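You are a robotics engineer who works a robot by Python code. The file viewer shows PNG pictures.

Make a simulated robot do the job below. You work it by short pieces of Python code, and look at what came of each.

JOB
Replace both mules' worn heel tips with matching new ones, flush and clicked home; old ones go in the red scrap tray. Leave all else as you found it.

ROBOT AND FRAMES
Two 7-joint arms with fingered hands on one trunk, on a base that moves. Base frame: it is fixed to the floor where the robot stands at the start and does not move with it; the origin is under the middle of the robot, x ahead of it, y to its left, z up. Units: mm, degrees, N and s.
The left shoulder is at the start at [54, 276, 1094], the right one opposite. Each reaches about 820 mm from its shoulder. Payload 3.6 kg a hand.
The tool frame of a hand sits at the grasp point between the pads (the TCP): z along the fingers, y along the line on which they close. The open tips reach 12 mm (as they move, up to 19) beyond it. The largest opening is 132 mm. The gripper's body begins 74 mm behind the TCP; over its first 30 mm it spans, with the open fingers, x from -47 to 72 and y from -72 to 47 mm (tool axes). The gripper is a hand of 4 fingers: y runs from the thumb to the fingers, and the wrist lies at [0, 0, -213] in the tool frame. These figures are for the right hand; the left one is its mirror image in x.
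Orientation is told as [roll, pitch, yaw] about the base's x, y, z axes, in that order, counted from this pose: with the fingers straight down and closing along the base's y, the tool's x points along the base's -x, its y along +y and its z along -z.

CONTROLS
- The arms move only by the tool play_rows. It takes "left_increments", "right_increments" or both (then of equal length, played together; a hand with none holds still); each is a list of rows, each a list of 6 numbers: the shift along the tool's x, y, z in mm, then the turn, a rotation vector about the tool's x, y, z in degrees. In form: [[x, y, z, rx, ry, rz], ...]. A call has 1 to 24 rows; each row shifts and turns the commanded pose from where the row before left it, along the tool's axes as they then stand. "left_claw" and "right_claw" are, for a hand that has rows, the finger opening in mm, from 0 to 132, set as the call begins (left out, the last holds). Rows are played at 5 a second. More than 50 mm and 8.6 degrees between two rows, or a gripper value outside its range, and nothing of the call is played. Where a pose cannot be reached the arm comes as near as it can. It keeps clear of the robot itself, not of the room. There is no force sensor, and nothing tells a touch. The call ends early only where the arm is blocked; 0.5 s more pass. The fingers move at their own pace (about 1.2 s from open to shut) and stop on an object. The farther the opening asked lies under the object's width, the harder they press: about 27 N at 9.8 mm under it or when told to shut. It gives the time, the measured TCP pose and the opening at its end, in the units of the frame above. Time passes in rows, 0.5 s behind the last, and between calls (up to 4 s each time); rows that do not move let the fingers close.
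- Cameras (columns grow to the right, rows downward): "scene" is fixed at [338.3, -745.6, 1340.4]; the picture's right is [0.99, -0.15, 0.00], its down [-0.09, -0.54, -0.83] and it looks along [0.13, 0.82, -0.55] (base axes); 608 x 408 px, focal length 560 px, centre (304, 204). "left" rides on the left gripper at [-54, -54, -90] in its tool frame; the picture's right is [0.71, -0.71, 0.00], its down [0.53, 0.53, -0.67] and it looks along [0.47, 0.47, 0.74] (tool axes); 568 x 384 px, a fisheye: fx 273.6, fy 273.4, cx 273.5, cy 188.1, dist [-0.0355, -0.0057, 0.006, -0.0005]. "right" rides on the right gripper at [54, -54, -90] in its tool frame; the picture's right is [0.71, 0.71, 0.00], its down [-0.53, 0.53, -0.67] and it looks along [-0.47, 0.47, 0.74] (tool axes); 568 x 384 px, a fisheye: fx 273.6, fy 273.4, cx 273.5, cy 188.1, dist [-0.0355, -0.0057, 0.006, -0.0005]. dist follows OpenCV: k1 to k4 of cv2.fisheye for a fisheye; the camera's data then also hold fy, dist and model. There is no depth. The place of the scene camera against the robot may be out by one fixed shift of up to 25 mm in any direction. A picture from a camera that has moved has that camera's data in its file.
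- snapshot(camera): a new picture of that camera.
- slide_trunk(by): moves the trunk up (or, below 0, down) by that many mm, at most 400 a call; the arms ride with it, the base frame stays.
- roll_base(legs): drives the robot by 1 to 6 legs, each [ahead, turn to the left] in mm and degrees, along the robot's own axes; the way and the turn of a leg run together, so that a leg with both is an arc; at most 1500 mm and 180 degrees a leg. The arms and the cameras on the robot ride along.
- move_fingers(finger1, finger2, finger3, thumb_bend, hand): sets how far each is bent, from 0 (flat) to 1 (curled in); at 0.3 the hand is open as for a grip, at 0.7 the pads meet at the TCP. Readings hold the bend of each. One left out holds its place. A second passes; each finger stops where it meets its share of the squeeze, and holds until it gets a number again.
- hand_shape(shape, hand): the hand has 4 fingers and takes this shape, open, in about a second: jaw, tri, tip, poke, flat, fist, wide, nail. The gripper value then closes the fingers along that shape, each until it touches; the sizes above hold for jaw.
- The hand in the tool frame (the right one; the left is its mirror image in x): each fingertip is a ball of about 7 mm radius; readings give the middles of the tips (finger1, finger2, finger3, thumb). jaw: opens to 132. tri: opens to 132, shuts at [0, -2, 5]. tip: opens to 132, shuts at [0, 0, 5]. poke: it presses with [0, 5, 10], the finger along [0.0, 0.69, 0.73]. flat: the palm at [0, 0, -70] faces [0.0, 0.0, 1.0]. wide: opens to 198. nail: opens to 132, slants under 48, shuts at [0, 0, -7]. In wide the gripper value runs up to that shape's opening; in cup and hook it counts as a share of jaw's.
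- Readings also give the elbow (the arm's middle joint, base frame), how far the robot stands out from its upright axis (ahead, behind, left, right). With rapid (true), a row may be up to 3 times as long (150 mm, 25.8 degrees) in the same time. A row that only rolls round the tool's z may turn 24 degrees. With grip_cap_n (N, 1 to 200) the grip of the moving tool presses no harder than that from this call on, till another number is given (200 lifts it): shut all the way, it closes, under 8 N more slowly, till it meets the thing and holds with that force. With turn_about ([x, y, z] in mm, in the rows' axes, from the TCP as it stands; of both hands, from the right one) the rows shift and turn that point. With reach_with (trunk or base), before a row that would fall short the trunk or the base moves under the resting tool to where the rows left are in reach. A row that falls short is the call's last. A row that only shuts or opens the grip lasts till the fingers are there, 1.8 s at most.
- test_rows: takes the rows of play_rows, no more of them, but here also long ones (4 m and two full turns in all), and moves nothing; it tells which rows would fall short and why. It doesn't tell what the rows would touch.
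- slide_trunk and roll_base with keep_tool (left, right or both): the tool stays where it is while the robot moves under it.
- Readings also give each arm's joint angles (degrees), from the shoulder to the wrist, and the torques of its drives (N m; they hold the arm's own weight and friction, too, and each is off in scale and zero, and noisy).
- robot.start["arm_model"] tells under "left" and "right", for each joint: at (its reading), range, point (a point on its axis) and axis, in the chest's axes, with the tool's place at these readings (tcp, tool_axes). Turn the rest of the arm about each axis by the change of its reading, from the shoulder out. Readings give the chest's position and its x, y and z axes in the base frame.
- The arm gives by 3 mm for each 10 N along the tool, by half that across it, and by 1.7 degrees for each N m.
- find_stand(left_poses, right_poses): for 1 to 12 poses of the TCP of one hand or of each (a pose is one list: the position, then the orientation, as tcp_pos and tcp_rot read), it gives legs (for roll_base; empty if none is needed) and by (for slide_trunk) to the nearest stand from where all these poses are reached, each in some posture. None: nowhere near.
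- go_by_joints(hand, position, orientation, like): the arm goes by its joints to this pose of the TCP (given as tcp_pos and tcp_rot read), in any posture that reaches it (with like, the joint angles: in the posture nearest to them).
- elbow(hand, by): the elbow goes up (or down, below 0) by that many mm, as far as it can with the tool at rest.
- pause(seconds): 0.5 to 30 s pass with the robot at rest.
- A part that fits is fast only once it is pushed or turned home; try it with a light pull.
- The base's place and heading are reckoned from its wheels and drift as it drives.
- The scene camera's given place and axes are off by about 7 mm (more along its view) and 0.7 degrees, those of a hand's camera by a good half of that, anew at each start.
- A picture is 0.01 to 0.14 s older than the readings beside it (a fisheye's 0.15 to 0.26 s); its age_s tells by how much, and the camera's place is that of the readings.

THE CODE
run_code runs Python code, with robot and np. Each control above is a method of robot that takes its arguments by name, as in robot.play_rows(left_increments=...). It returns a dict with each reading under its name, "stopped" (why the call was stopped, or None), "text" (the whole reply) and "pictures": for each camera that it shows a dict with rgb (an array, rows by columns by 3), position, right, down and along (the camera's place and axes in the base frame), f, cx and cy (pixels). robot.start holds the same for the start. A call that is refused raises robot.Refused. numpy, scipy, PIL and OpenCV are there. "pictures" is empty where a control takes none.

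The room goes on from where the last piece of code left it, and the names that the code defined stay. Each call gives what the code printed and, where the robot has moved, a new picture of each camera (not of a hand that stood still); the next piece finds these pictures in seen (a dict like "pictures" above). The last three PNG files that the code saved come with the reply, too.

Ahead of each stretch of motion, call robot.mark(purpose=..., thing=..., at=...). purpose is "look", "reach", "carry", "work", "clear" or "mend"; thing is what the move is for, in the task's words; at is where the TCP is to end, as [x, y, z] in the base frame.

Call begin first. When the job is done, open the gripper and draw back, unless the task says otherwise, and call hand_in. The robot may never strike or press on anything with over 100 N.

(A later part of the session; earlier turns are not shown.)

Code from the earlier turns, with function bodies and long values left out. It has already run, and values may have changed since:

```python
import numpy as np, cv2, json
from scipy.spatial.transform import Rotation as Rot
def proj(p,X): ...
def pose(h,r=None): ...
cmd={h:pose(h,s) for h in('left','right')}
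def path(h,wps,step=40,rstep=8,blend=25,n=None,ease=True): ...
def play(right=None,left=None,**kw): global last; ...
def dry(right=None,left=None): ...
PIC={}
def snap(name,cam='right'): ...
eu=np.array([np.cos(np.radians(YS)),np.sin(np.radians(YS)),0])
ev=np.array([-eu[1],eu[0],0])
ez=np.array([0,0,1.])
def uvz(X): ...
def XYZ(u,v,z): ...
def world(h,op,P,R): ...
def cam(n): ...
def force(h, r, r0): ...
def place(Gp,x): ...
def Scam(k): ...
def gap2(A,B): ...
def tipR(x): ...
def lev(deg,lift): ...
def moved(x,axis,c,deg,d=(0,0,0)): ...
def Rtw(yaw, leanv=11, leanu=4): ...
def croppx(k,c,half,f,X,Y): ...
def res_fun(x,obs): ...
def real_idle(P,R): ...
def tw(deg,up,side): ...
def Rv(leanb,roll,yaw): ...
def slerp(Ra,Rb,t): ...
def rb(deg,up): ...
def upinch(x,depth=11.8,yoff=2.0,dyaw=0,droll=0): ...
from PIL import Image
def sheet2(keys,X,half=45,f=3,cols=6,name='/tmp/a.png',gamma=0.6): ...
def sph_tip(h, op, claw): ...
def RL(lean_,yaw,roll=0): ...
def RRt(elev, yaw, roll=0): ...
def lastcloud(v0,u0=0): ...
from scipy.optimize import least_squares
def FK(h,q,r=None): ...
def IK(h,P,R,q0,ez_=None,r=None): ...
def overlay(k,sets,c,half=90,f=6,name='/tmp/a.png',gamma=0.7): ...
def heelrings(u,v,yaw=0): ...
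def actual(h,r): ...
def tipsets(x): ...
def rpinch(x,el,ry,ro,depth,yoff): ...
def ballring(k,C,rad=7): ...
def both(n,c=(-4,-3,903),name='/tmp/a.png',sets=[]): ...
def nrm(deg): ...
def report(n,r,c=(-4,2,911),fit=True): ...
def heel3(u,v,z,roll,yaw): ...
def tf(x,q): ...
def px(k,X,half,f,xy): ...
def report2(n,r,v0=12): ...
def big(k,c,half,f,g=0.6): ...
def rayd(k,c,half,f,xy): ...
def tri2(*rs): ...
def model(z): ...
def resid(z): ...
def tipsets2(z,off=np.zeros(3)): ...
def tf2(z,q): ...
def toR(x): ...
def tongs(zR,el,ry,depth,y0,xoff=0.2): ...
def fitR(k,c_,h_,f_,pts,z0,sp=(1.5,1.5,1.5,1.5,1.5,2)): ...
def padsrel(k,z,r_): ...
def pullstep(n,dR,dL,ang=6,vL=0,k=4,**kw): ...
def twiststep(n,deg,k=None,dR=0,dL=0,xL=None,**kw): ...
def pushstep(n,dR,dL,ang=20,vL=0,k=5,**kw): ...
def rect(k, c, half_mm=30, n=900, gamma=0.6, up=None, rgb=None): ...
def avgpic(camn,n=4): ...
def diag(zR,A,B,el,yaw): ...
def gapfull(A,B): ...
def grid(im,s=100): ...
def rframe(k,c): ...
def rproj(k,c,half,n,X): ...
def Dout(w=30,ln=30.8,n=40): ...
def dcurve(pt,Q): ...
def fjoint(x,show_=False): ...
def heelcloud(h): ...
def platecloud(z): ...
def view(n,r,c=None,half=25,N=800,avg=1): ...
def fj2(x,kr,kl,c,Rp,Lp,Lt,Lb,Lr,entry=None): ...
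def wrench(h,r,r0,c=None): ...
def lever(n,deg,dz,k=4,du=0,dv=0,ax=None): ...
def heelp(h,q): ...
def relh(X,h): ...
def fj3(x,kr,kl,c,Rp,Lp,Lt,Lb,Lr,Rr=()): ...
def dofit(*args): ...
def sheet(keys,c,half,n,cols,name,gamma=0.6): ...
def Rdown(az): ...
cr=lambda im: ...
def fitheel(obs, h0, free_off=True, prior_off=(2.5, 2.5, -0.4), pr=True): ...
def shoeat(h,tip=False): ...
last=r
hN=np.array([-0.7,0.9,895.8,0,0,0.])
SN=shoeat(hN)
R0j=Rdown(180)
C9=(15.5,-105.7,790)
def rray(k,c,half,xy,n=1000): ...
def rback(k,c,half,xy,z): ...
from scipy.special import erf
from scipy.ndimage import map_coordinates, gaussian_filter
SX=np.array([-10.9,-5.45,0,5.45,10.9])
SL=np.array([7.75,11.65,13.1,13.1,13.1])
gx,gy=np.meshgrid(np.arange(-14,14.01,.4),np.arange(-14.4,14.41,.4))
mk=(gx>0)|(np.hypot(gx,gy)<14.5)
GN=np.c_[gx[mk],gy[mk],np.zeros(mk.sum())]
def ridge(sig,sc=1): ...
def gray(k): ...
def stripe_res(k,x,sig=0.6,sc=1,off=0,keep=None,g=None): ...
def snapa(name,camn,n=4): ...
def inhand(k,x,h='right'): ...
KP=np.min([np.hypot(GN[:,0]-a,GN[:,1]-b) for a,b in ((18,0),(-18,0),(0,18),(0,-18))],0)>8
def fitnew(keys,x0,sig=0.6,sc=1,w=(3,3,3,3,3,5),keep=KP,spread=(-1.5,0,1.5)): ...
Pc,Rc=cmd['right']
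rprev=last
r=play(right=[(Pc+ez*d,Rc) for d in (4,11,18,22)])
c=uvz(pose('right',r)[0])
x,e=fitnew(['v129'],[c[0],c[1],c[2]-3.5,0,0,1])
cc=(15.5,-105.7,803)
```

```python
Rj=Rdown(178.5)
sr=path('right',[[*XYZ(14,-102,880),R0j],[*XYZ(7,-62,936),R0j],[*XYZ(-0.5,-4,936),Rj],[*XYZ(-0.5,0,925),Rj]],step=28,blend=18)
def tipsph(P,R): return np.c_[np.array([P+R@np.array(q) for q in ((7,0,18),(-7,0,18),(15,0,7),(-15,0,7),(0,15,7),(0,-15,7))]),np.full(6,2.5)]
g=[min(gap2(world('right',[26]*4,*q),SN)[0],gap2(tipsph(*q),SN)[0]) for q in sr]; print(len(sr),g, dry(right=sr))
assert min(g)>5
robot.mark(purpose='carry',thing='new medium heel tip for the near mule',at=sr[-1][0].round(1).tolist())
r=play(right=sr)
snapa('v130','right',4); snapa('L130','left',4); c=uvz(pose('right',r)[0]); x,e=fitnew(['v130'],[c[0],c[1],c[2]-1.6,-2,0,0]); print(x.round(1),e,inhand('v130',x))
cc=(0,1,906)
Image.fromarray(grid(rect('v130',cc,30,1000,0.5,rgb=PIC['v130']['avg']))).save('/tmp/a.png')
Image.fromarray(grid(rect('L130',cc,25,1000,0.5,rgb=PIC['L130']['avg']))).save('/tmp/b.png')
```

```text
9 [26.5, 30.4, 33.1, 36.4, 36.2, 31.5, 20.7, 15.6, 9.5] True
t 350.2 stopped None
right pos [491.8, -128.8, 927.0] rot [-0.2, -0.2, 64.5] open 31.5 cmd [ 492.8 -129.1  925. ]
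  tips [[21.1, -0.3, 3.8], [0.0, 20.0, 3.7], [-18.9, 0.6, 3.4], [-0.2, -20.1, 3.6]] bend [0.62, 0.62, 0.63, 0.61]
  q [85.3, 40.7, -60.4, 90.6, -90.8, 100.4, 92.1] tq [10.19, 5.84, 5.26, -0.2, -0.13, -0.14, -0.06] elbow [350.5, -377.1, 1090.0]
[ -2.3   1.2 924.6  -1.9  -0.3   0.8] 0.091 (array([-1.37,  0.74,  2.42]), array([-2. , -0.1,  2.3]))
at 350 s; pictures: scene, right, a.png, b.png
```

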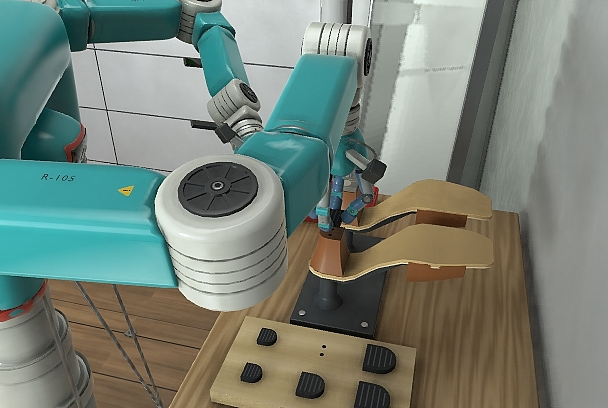

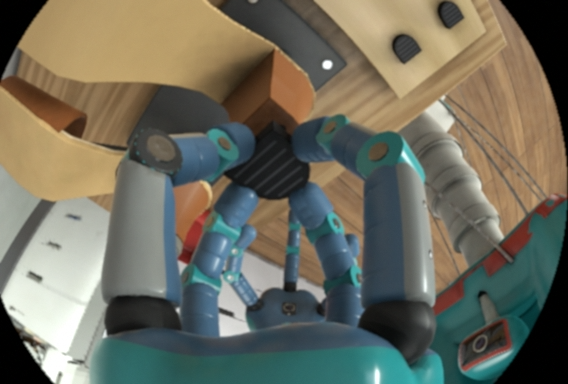

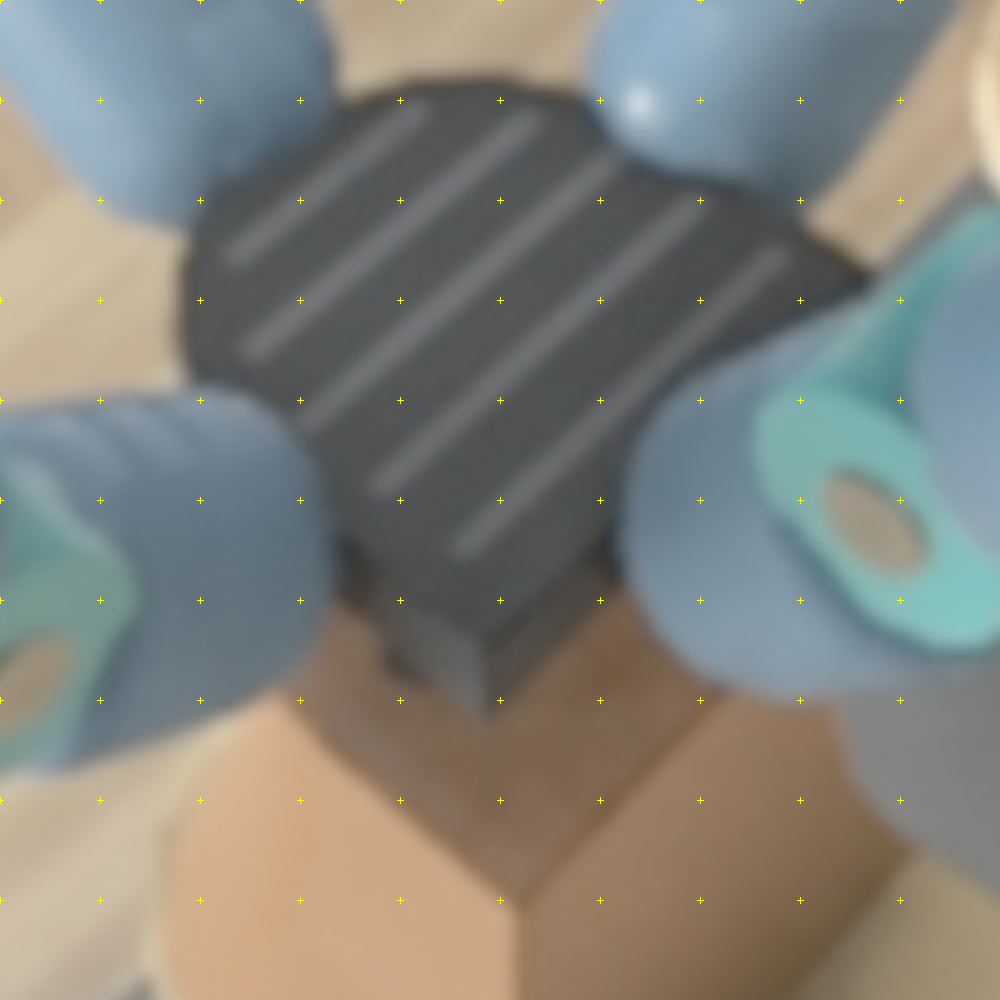

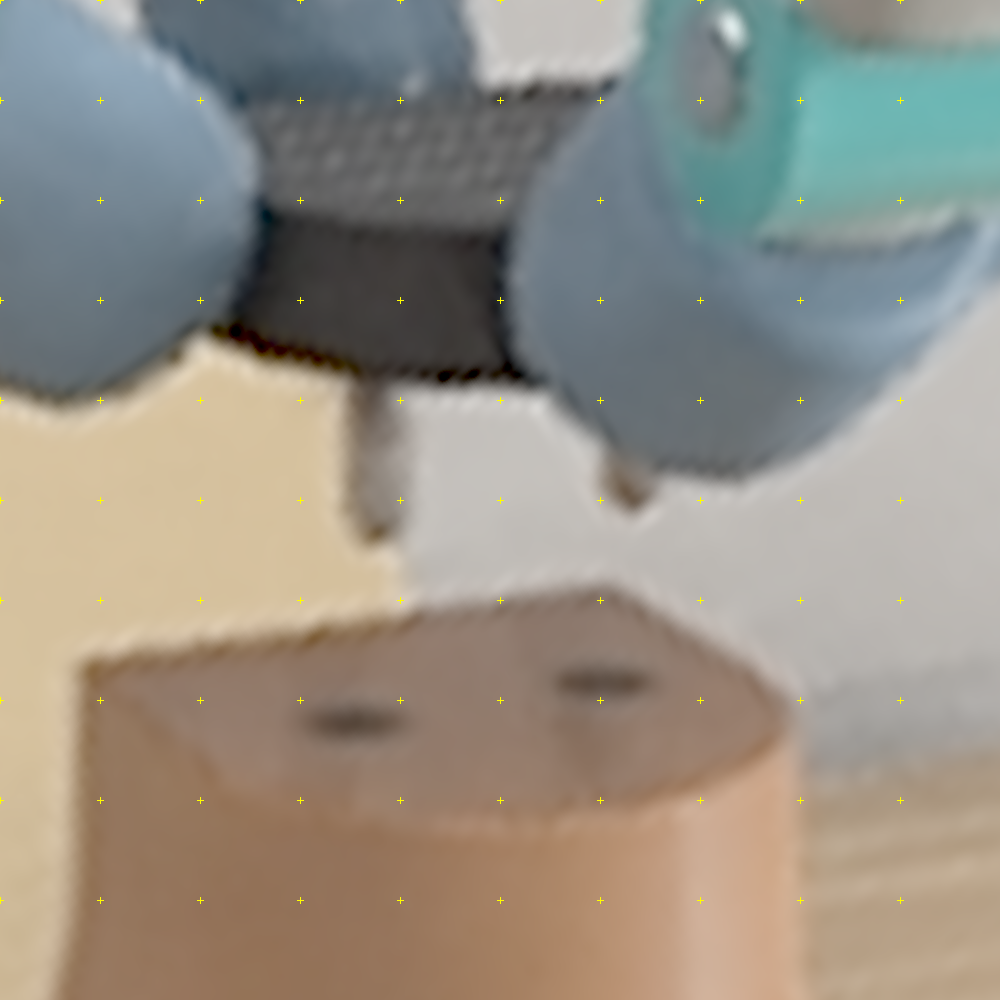

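```python
def relfit(kr,kl,cr_,hr,cl_,hl,Rp,Rrim,Lp,Lrim,x0,h0,PL0=12,pr_=True):
    g=gray(kr)
    def f(x):
        z=x[:6]; h=x[6:12]; off=x[12]*eu+x[13]*ev+x[14]*ez; hw,hf,sp,PL_,tw=x[15:20]; zs=z.copy(); zs[3]+=x[20]; 
        T=lambda q: place(np.atleast_2d(np.array(q,float)),z)
        M=dict(hff=heelp(h,(hf,hw,0)),hnf=heelp(h,(hf,-hw,0)),fh=heelp(h,(0,sp,0)),nh=heelp(h,(0,-sp,0)),nft=T((tw,-tw,0)),nfb=T((tw,-tw,-7)),fft=T((tw,tw,0)),ffb=T((tw,tw,-7)),Ne=T((0,-sp,-7-PL_)),Fe=T((0,sp,-7-PL_)))
        HO=Dout(2*hw,2*hf); RX=heelp(h,np.c_[HO,np.zeros(len(HO))]); e=[]
        for k,c,half,D,rim,o in ((kr,cr_,hr,Rp,Rrim,0),(kl,cl_,hl,Lp,Lrim,off)):
            pf=lambda X: rproj(k,c,half,1000,X+o); mm=half/500
            for nm,xy in D.items():
                sg=xy[2] if len(xy)>2 else 0.25
                if nm[:2] in('Fa','Na'): y_=sp if nm[0]=='F' else -sp; e.append(dcurve(np.array(xy[:2],float),pf(T([(0,y_,-7),(0,y_,-21)])))*mm/sg)
                else: e+=list((pf(M[nm])[0]-xy[:2])*mm/sg)
            for pt in rim: e.append(dcurve(np.array(pt,float),pf(RX))*mm/0.3)
        st=stripe_res(kr,zs,keep=KP,g=g)*1.0
        return np.r_[e,st,(h[2]-h0[2])/1.5,(x[12:15]-[2.3,1,-0.4])/2,(hw-15.8)/.4,(hf-15.9)/.4,(sp-7.15)/.3,(PL_-PL0)/1,(tw-15.6)/.4,h[4:6]/1,(x[20]+1.7)/.7]
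    s=least_squares(f,np.r_[x0,h0,2.3,1,-.4,15.8,15.9,7.15,PL0,15.6,-1.7],x_scale=np.r_[1,1,1,3,3,3,1,1,1,3,3,3,np.ones(9)])
    x=s.x; z,h=x[:6],x[6:12]; sp,PL_=x[17],x[18]
    Fe=relh(tf2(z,(0,sp,-7-PL_)),h)-[0,sp,0]; Ne=relh(tf2(z,(0,-sp,-7-PL_)),h)+[0,sp,0]
    Rh=Rot.from_rotvec(np.radians([h[4],h[5],h[3]])); rr=np.degrees((Rh.inv()*Rot.from_rotvec(np.radians(z[3:]))).as_rotvec())
    if pr_:
        print('tip',z.round(1),'heel',h.round(1),'Loff',x[12:15].round(1),'dims',x[15:].round(2)); print('F-hole',Fe.round(2),'N-hole',Ne.round(2),'rel rot',rr.round(1),'res',s.fun[:len(s.fun)-KP.sum()-12].round(1))
    return z,h,Fe,Ne,rr
out=relfit('v130','L130',cc,30,cc,25,dict(nfb=(487,722,.3),hnf=(517,905),nh=(418,660,.8)),((290,710),(400,805),(720,695),(620,795)),
  dict(Fe=(376,547),Ne=(632,515),Fa=(377,420),fh=(355,722,.15),nh=(603,683,.15),hff=(80,662,.4),hnf=(607,583,.4)),((230,790),(500,828),(700,790),(792,718)),x,hN)
```

```text
tip [ -2.3   1.  924.5   0.3  -0.1   0.2] heel [ -0.6   1.6 895.4  -0.2  -0.4  -0.5] Loff [ 1.7 -0.1 -0.6] dims [15.99 15.88  7.05 12.37 15.87 -1.27]
F-hole [-1.62 -0.61  9.8 ] N-hole [-1.52 -0.61  9.64] rel rot [0.7 0.4 0.4] res [ 1.2 -0.4  0.3 -0.1  0.5 -0.8  0.4  0.2  0.2  0.4  0.1  0.3 -0.6 -0.4  0.2 -0.3  1.5  0.1  0.5 -0.3 -0.5  1.  -1.1  1.6  1.2  0.1  0.2]
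at 350 s; pictures: none, as the robot has not moved
```

```python
Pc,Rc=cmd['right']; d=1.55*eu+0.6*ev
robot.mark(purpose='carry',thing='new heel tip: pins over the holes of the near heel',at=(Pc+d-ez*7.5).round(1).tolist())
r=play(right=[(Pc+d*a-ez*b,Rc) for a,b in ((.6,1.5),(1,4),(1,6.5),(1,7.5))])
def look2(n,cc,hr=30,hl=25):
    snapa('v%s'%n,'right',4); snapa('L%s'%n,'left',4)
    Image.fromarray(grid(rect('v%s'%n,cc,hr,1000,0.5,rgb=PIC['v%s'%n]['avg']))).save('/tmp/a.png')
    Image.fromarray(grid(rect('L%s'%n,cc,hl,1000,0.5,rgb=PIC['L%s'%n]['avg']))).save('/tmp/b.png')
cc=(0,1,903); look2(131,cc)
```

```text
t 351.5 stopped None
right pos [495.0, -129.3, 918.6] rot [-0.1, -0.2, 64.8] open 31.5 cmd [ 494.5 -129.2  917.5]
  tips [[21.1, -0.3, 3.8], [0.0, 20.0, 3.7], [-18.9, 0.6, 3.4], [-0.2, -20.1, 3.6]] bend [0.62, 0.62, 0.63, 0.61]
  q [84.7, 40.6, -60.7, 90.2, -91.5, 99.8, 91.5] tq [10.96, 4.95, 4.97, -0.27, -0.08, -0.1, -0.04] elbow [348.4, -377.3, 1083.4]
at 351 s; pictures: scene, right, a.png, b.png
```

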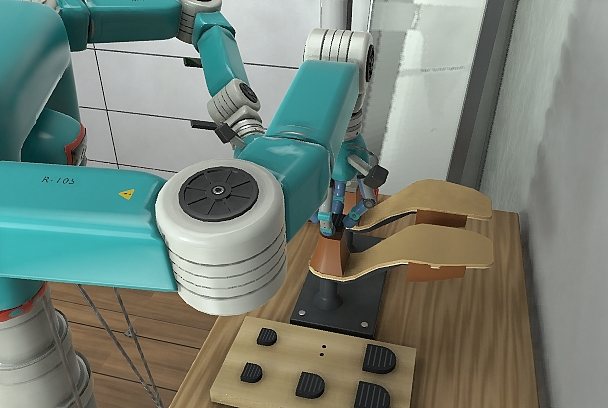

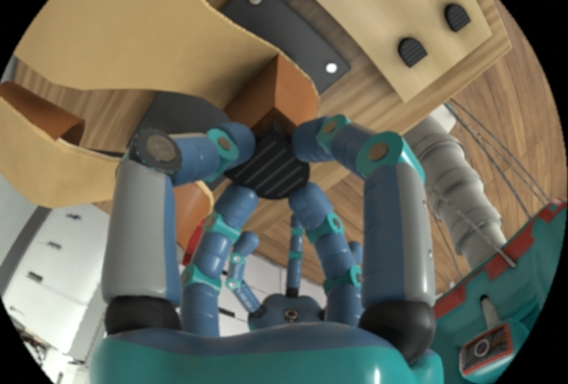

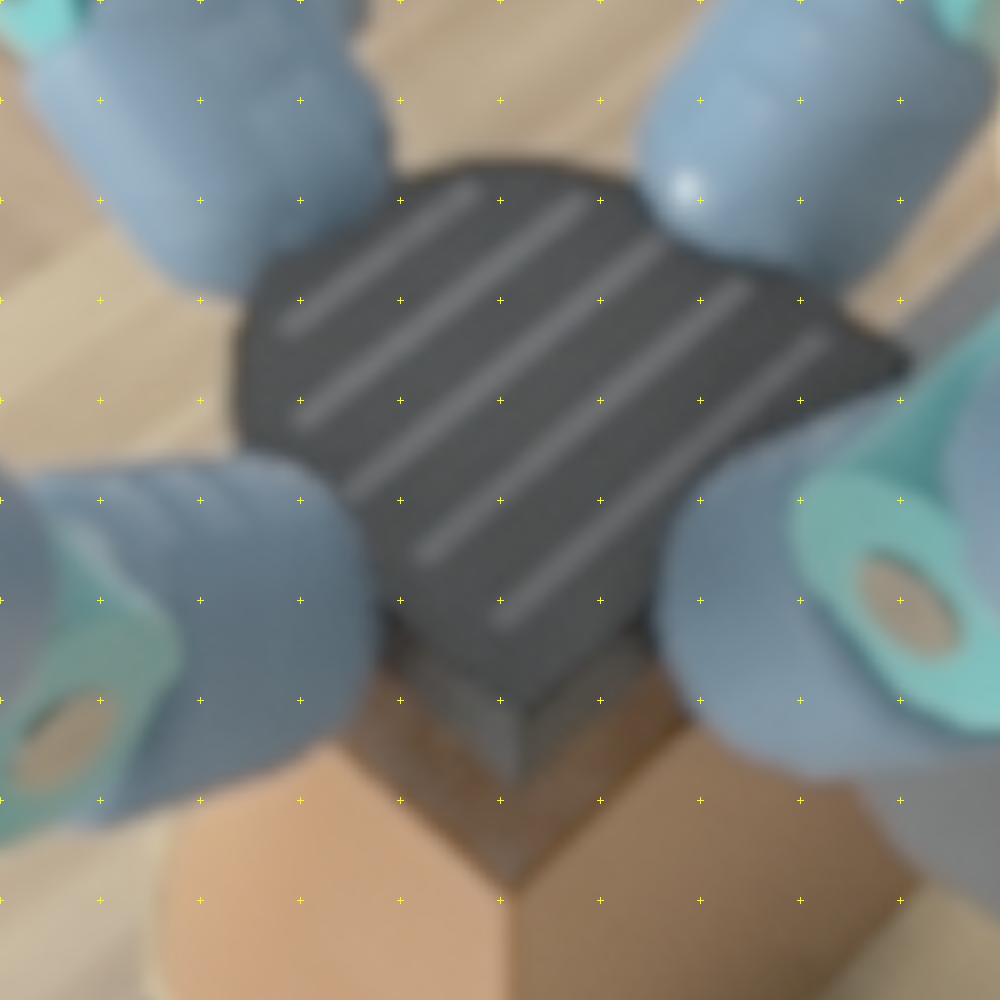

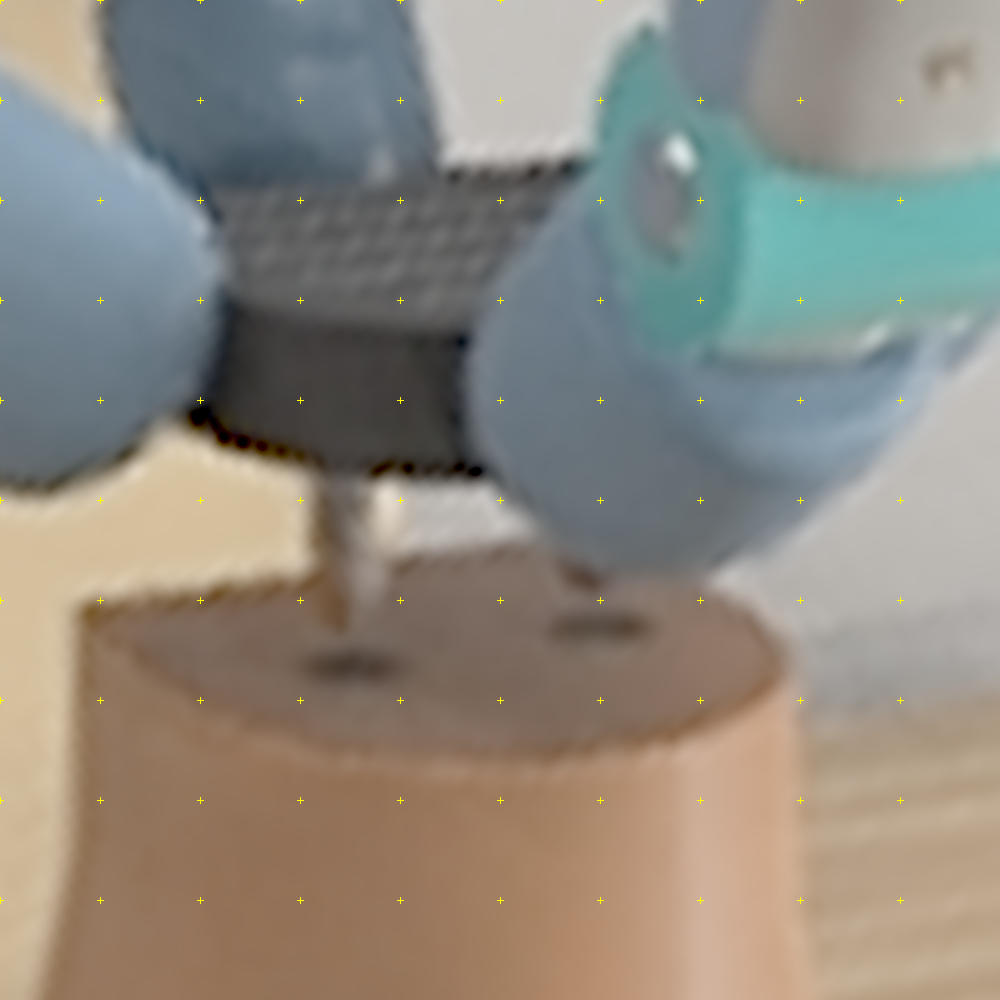

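```python
x0=out[0]+[2.5,0.6,-8.2,0,0,0]
out=relfit('v131','L131',cc,30,cc,25,dict(nfb=(518,788,.3),hnf=(512,893),fft=(915,362,.4)),((335,745),(430,825),(690,728),(600,812)),
  dict(Fe=(345,635,.4),Ne=(592,597,.5),Fa=(343,520),fh=(352,665,.15),nh=(600,627,.15),hff=(80,608,.4)),((230,722),(500,765),(700,735),(788,660),(450,555),(250,585)),x0,out[1],12.3)
```

```text
tip [  0.5   1.5 916.1   0.8   0.7   0.1] heel [  0.1   1.4 895.1  -0.2  -0.    0.2] Loff [ 2.  -0.2 -0.6] dims [15.87 15.81  7.03 12.26 15.8  -1.16]
F-hole [0.21 0.39 1.88] N-hole [0.27 0.39 1.67] rel rot [0.8 0.5 0.3] res [ 1.2 -0.6 -0.1  0.8  0.4 -1.1  0.8  0.1  0.4  0.1 -0.2 -0.1 -0.   0.1  0.   0.2  1.6  0.2  0.7 -0.2 -0.5  0.3  0.9  1.1  0.2  1.1  1.1]
at 351 s; pictures: none, as the robot has not moved
```

```python
rfree=last
def down(n,dz,k=4,du=0,dv=0,thing='new heel tip: push its pins into the near heel',cc_=None,**kw):
    Pc,Rc=cmd['right']; d=du*eu+dv*ev-ez*dz
    ts=np.cumsum([.6]+[1]*(k-2)+[.6]); ts/=ts[-1]
    robot.mark(purpose='work',thing=thing,at=(Pc+d).round(1).tolist())
    r=play(right=[(Pc+d*t,Rc) for t in ts],**kw)
    c_=cc_ or cc
    snapa('v%s'%n,'right',2); snapa('L%s'%n,'left',2)
    Image.fromarray(np.hstack([rect('v%s'%n,c_,30,800,0.5,rgb=PIC['v%s'%n]['avg']),rect('L%s'%n,c_,25,800,0.5,rgb=PIC['L%s'%n]['avg'])])).save('/tmp/a.png')
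    c=uvz(pose('right',r)[0]); x,e=fitnew(['v%s'%n],[c[0]-.5,c[1]+1,c[2]-2,-1.5,0,0])
    print('tip',x.round(1),e,inhand('v%s'%n,x),'F',force('right',r,rfree),'err',(c-uvz(cmd['right'][0])).round(1)); return r
r=down(132,7,du=-0.2,dv=-0.3)
```

```text
t 352.8 stopped None
right pos [493.4, -129.0, 913.7] rot [-0.1, -0.3, 64.8] open 31.5 cmd [ 494.2 -129.4  910.5]
  tips [[21.1, -0.3, 3.8], [0.0, 20.0, 3.7], [-18.9, 0.6, 3.4], [-0.2, -20.1, 3.6]] bend [0.62, 0.63, 0.63, 0.61]
  q [84.1, 40.6, -61.0, 90.7, -91.9, 99.2, 91.6] tq [9.45, 4.55, 3.86, -0.86, -0.43, -0.11, -0.06] elbow [350.9, -377.1, 1082.1]
tip [ -0.1   1.3 912.   -1.7   0.5   1.1] 0.091 (array([-1.01,  0.07,  1.67]), array([-2. ,  0.6,  2.3])) F [ 1.5  0.3 -3.9] err [-0.9  0.   3.2]
at 353 s; pictures: scene, right, a.png
```

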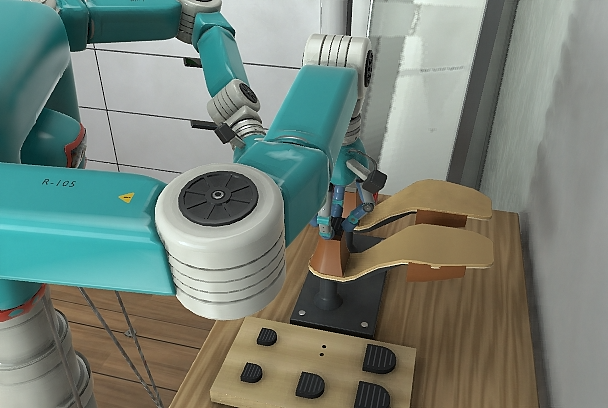

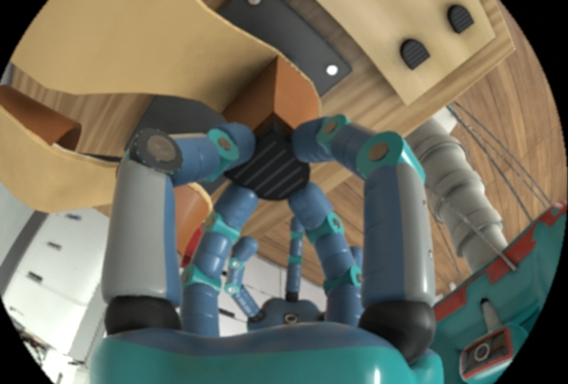

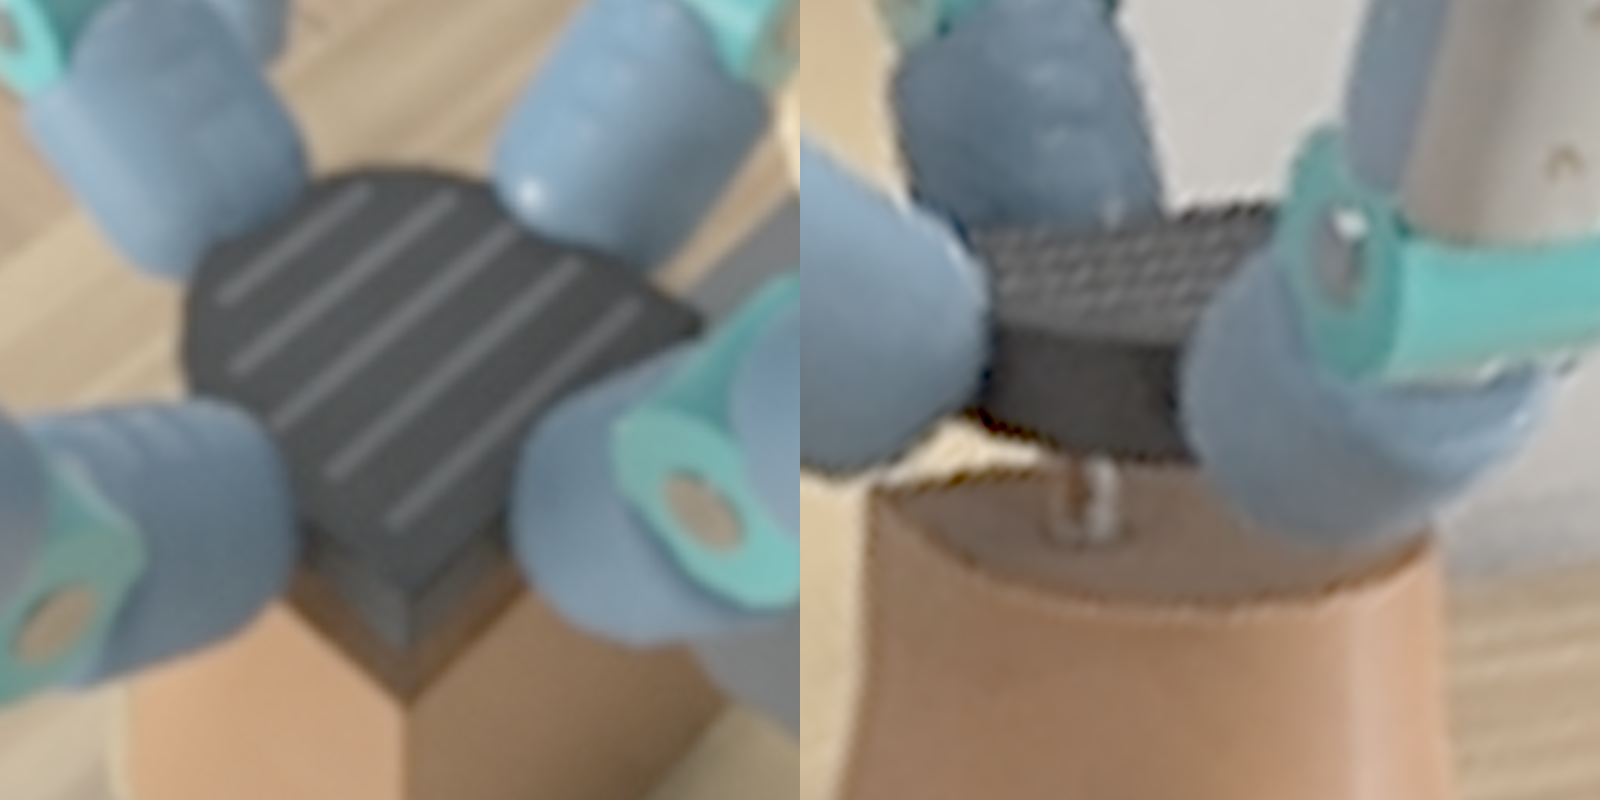

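```python
r=down(133,9)
```

```text
t 354.1 stopped None
right pos [493.4, -127.8, 909.5] rot [-0.3, -0.3, 64.7] open 32.7 cmd [ 494.2 -129.4  901.5]
  tips [[21.1, -0.3, 3.8], [-0.1, 20.1, 2.6], [-18.3, -0.3, 2.8], [-0.2, -20.1, 3.6]] bend [0.62, 0.63, 0.63, 0.61]
  q [83.7, 40.4, -61.2, 90.6, -92.4, 98.8, 91.5] tq [7.33, 3.31, 2.28, -0.74, -0.45, -0.5, -0.05] elbow [349.9, -378.1, 1078.2]
tip [ -0.1   1.5 909.6  -2.2   0.9   1.1] 0.087 (array([-0.11, -0.44, -0.07]), array([-2.5,  1.1,  2.4])) F [ 1.4  2.1 -9.7] err [-1.4  1.1  8. ]
at 354 s; pictures: scene, right, a.png
```

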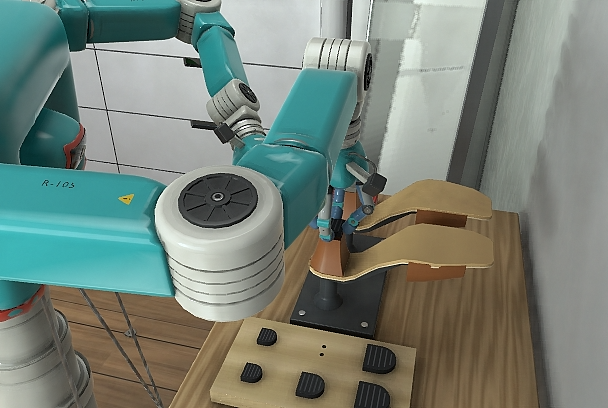

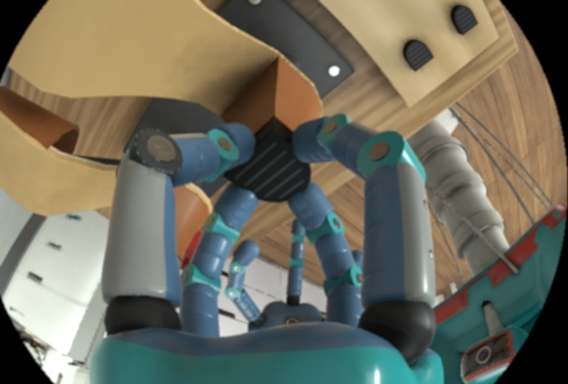

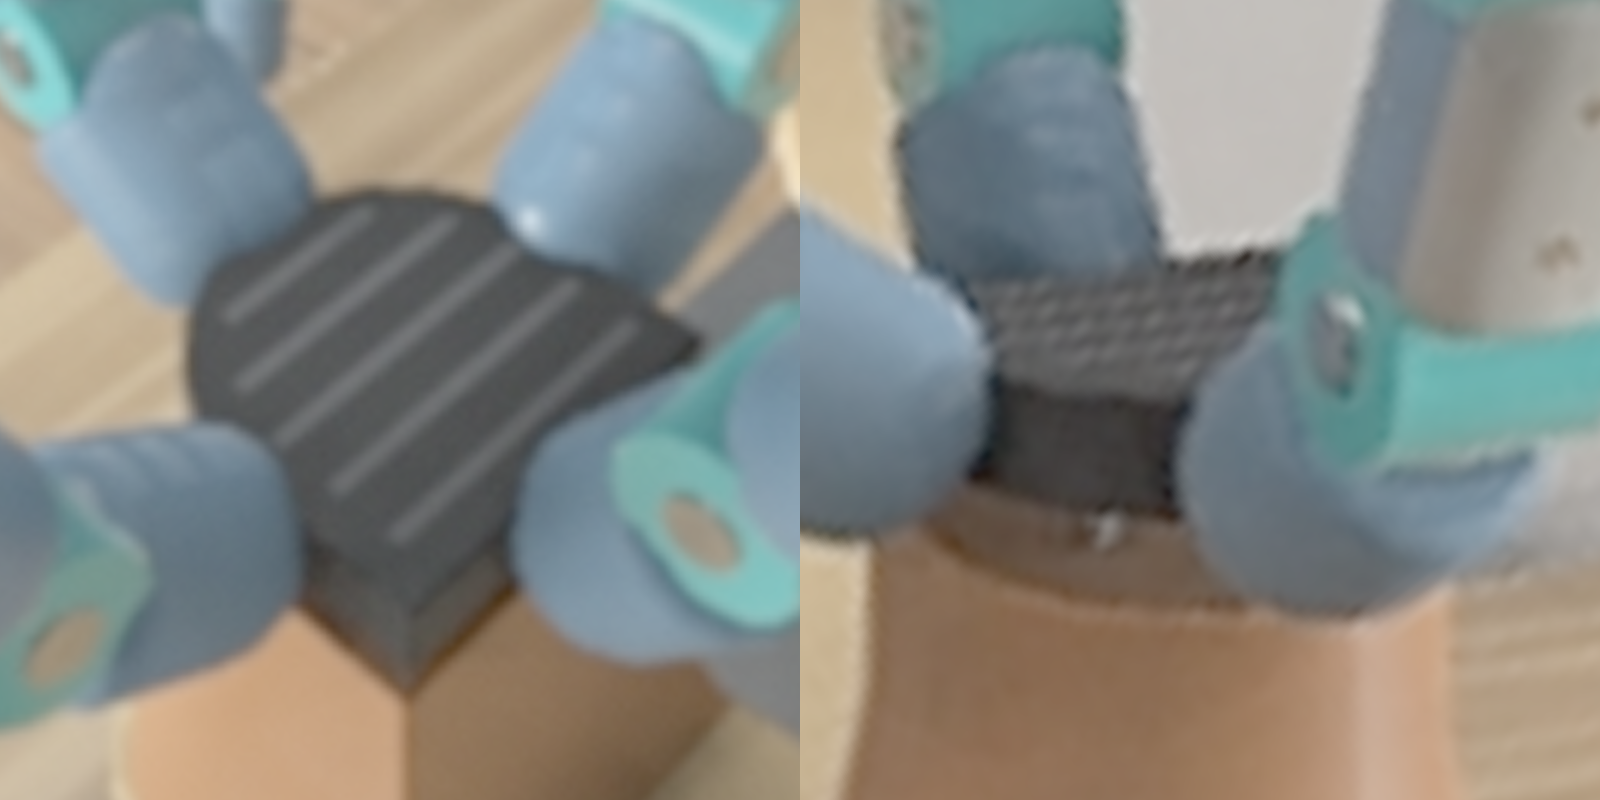

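```python
r=down(134,13,k=6,du=0.3,dv=-0.8,right_claw=15,grip_cap_n=22)
```

```text
t 355.7 stopped None
right pos [494.1, -129.3, 903.2] rot [-0.6, -0.7, 64.8] open 33.1 cmd [ 494.1 -130.2  888.5]
  tips [[19.3, 0.5, 2.9], [-0.1, 20.1, 2.6], [-18.3, -0.3, 2.8], [-0.3, -19.1, 3.3]] bend [0.63, 0.63, 0.64, 0.61]
  q [83.0, 40.5, -61.5, 91.0, -93.2, 97.9, 91.5] tq [3.65, 3.68, -0.68, -0.83, -0.48, -0.12, 0.01] elbow [351.0, -378.0, 1076.4]
tip [ -0.5   0.7 904.2  -1.8  -0.3   1.1] 0.086 (array([-0.37,  1.2 , -1.  ]), array([-2.5,  0.3,  2.3])) F [  1.5  -0.3 -17.5] err [-0.5  0.8 14.7]
at 356 s; pictures: scene, right, a.png
```

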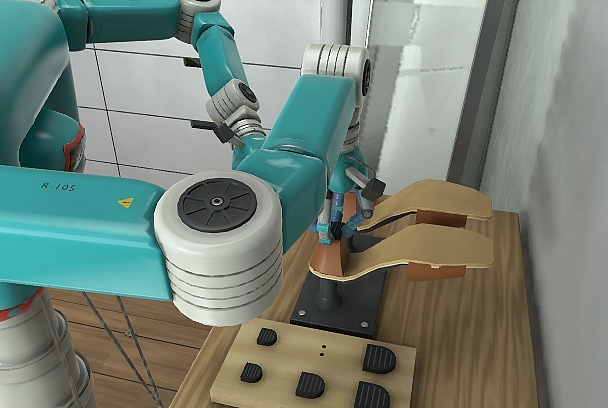

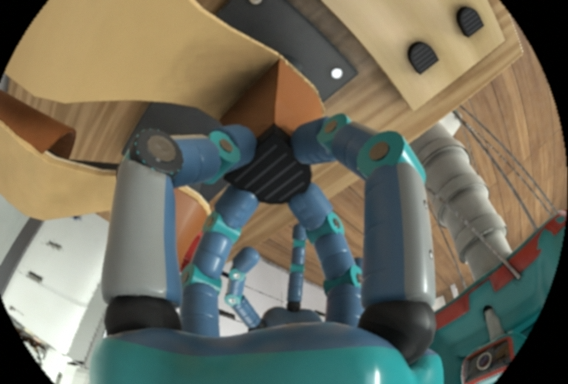

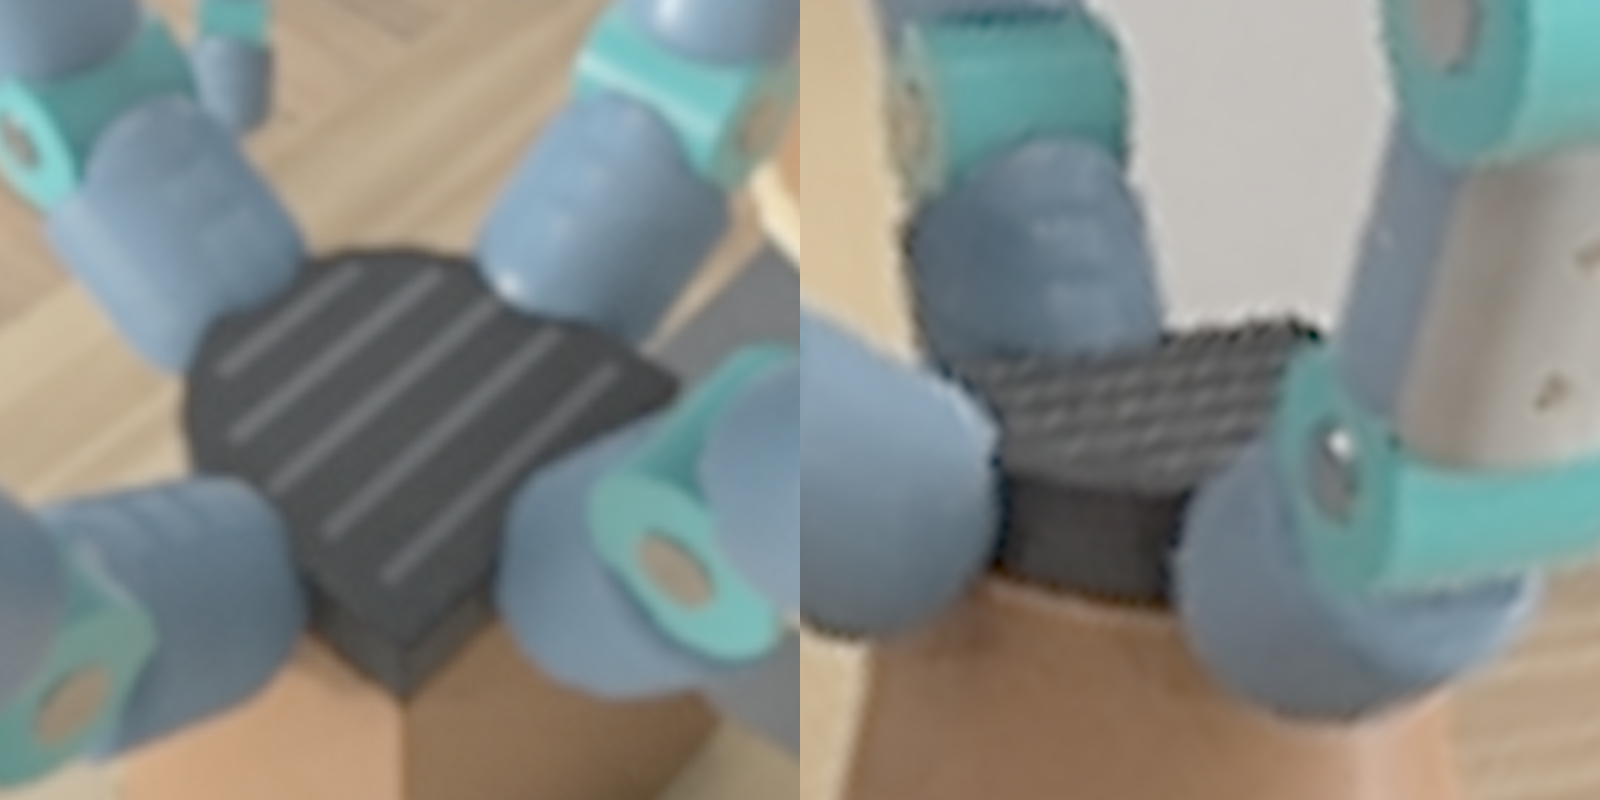

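```python
r=down(135,10,k=5,dv=-0.3,thing='new heel tip: press it home on the near heel')
c_=(-10,8,897)
Image.fromarray(np.hstack([rect('L134',c_,12,700,0.5,rgb=PIC['L134']['avg']),rect('L135',c_,12,700,0.5,rgb=PIC['L135']['avg'])])).save('/tmp/b.png')
```

```text
t 357.0 stopped None
right pos [493.4, -128.2, 901.3] rot [-0.9, -0.9, 64.7] open 33.6 cmd [ 494.  -130.5  878.5]
  tips [[19.3, 0.5, 2.9], [0.2, 19.4, 2.5], [-18.7, 0.8, 1.4], [-0.3, -19.1, 3.3]] bend [0.63, 0.64, 0.65, 0.61]
  q [82.7, 40.4, -61.6, 91.1, -93.7, 97.4, 91.5] tq [-1.09, 0.19, -4.34, -1.1, -0.37, -0.41, -0.09] elbow [350.9, -379.3, 1073.9]
tip [ -0.4   1.6 903.6  -1.9  -0.4   1.2] 0.08 (array([-0.62,  0.  , -2.24]), array([-2.7,  0.5,  2.5])) F [  0.4   1.8 -30. ] err [-1.6  1.8 22.8]
at 357 s; pictures: scene, a.png, b.png
```

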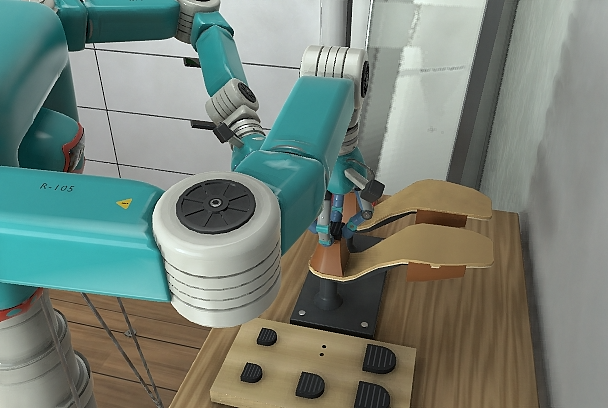

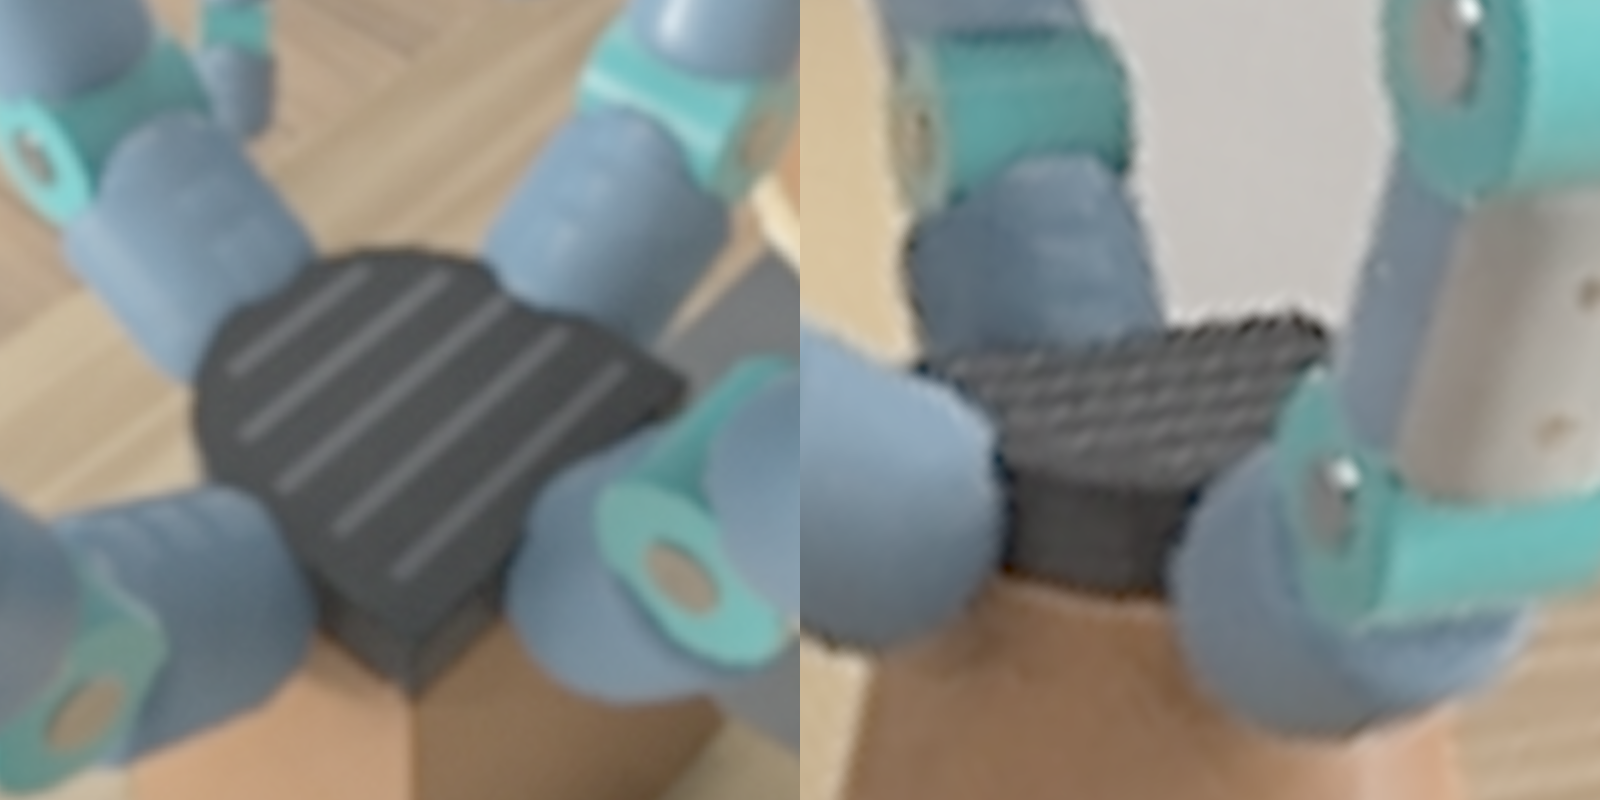

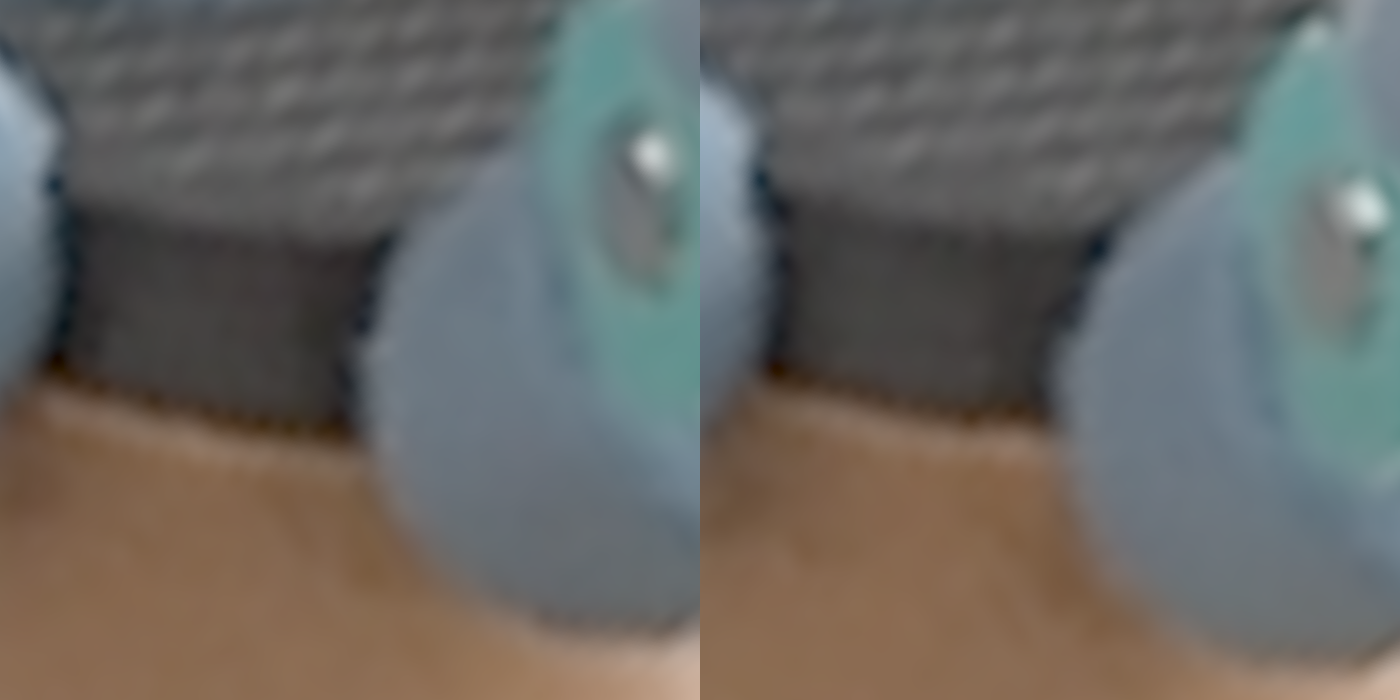

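```python
Pc,Rc=cmd['right']; Pn=XYZ(0,0.3,907)
robot.mark(purpose='work',thing='new heel tip on the near mule: light pull',at=Pn.round(1).tolist())
r=play(right=[(Pc+(Pn-Pc)*t,Rc) for t in (.2,.5,.75,.9,1)])
snapa('v136','right',2); snapa('L136','left',3)
Image.fromarray(np.hstack([rect('v136',cc,30,800,0.5,rgb=PIC['v136']['avg']),rect('L136',cc,25,800,0.5,rgb=PIC['L136']['avg'])])).save('/tmp/a.png')
c=uvz(pose('right',r)[0]); x,e=fitnew(['v136'],[c[0]-.5,c[1]+1,c[2]+1,-1.5,0,0]); print(x.round(1),e,inhand('v136',x),force('right',r,rfree))
```

```text
t 358.2 stopped None
right pos [492.9, -128.4, 909.7] rot [-0.1, -0.2, 64.7] open 32.4 cmd [ 493.4 -129.   907. ]
  tips [[21.2, 0.4, 3.9], [0.0, 18.7, 3.6], [-17.5, -0.1, 3.2], [-0.3, -20.1, 3.6]] bend [0.62, 0.63, 0.64, 0.61]
  q [83.8, 40.6, -61.2, 91.0, -92.1, 98.9, 91.8] tq [11.27, 6.07, 5.58, -0.61, -0.1, -0.03, -0.08] elbow [348.8, -379.0, 1078.3]
[ -0.7   0.7 910.4  -1.9   0.7   1.7] 0.084 (array([-0.06, -0.06, -0.71]), array([-2.1,  0.7,  3. ])) [ 0.7 -0.8  1.7]
at 358 s; pictures: scene, right, a.png
```

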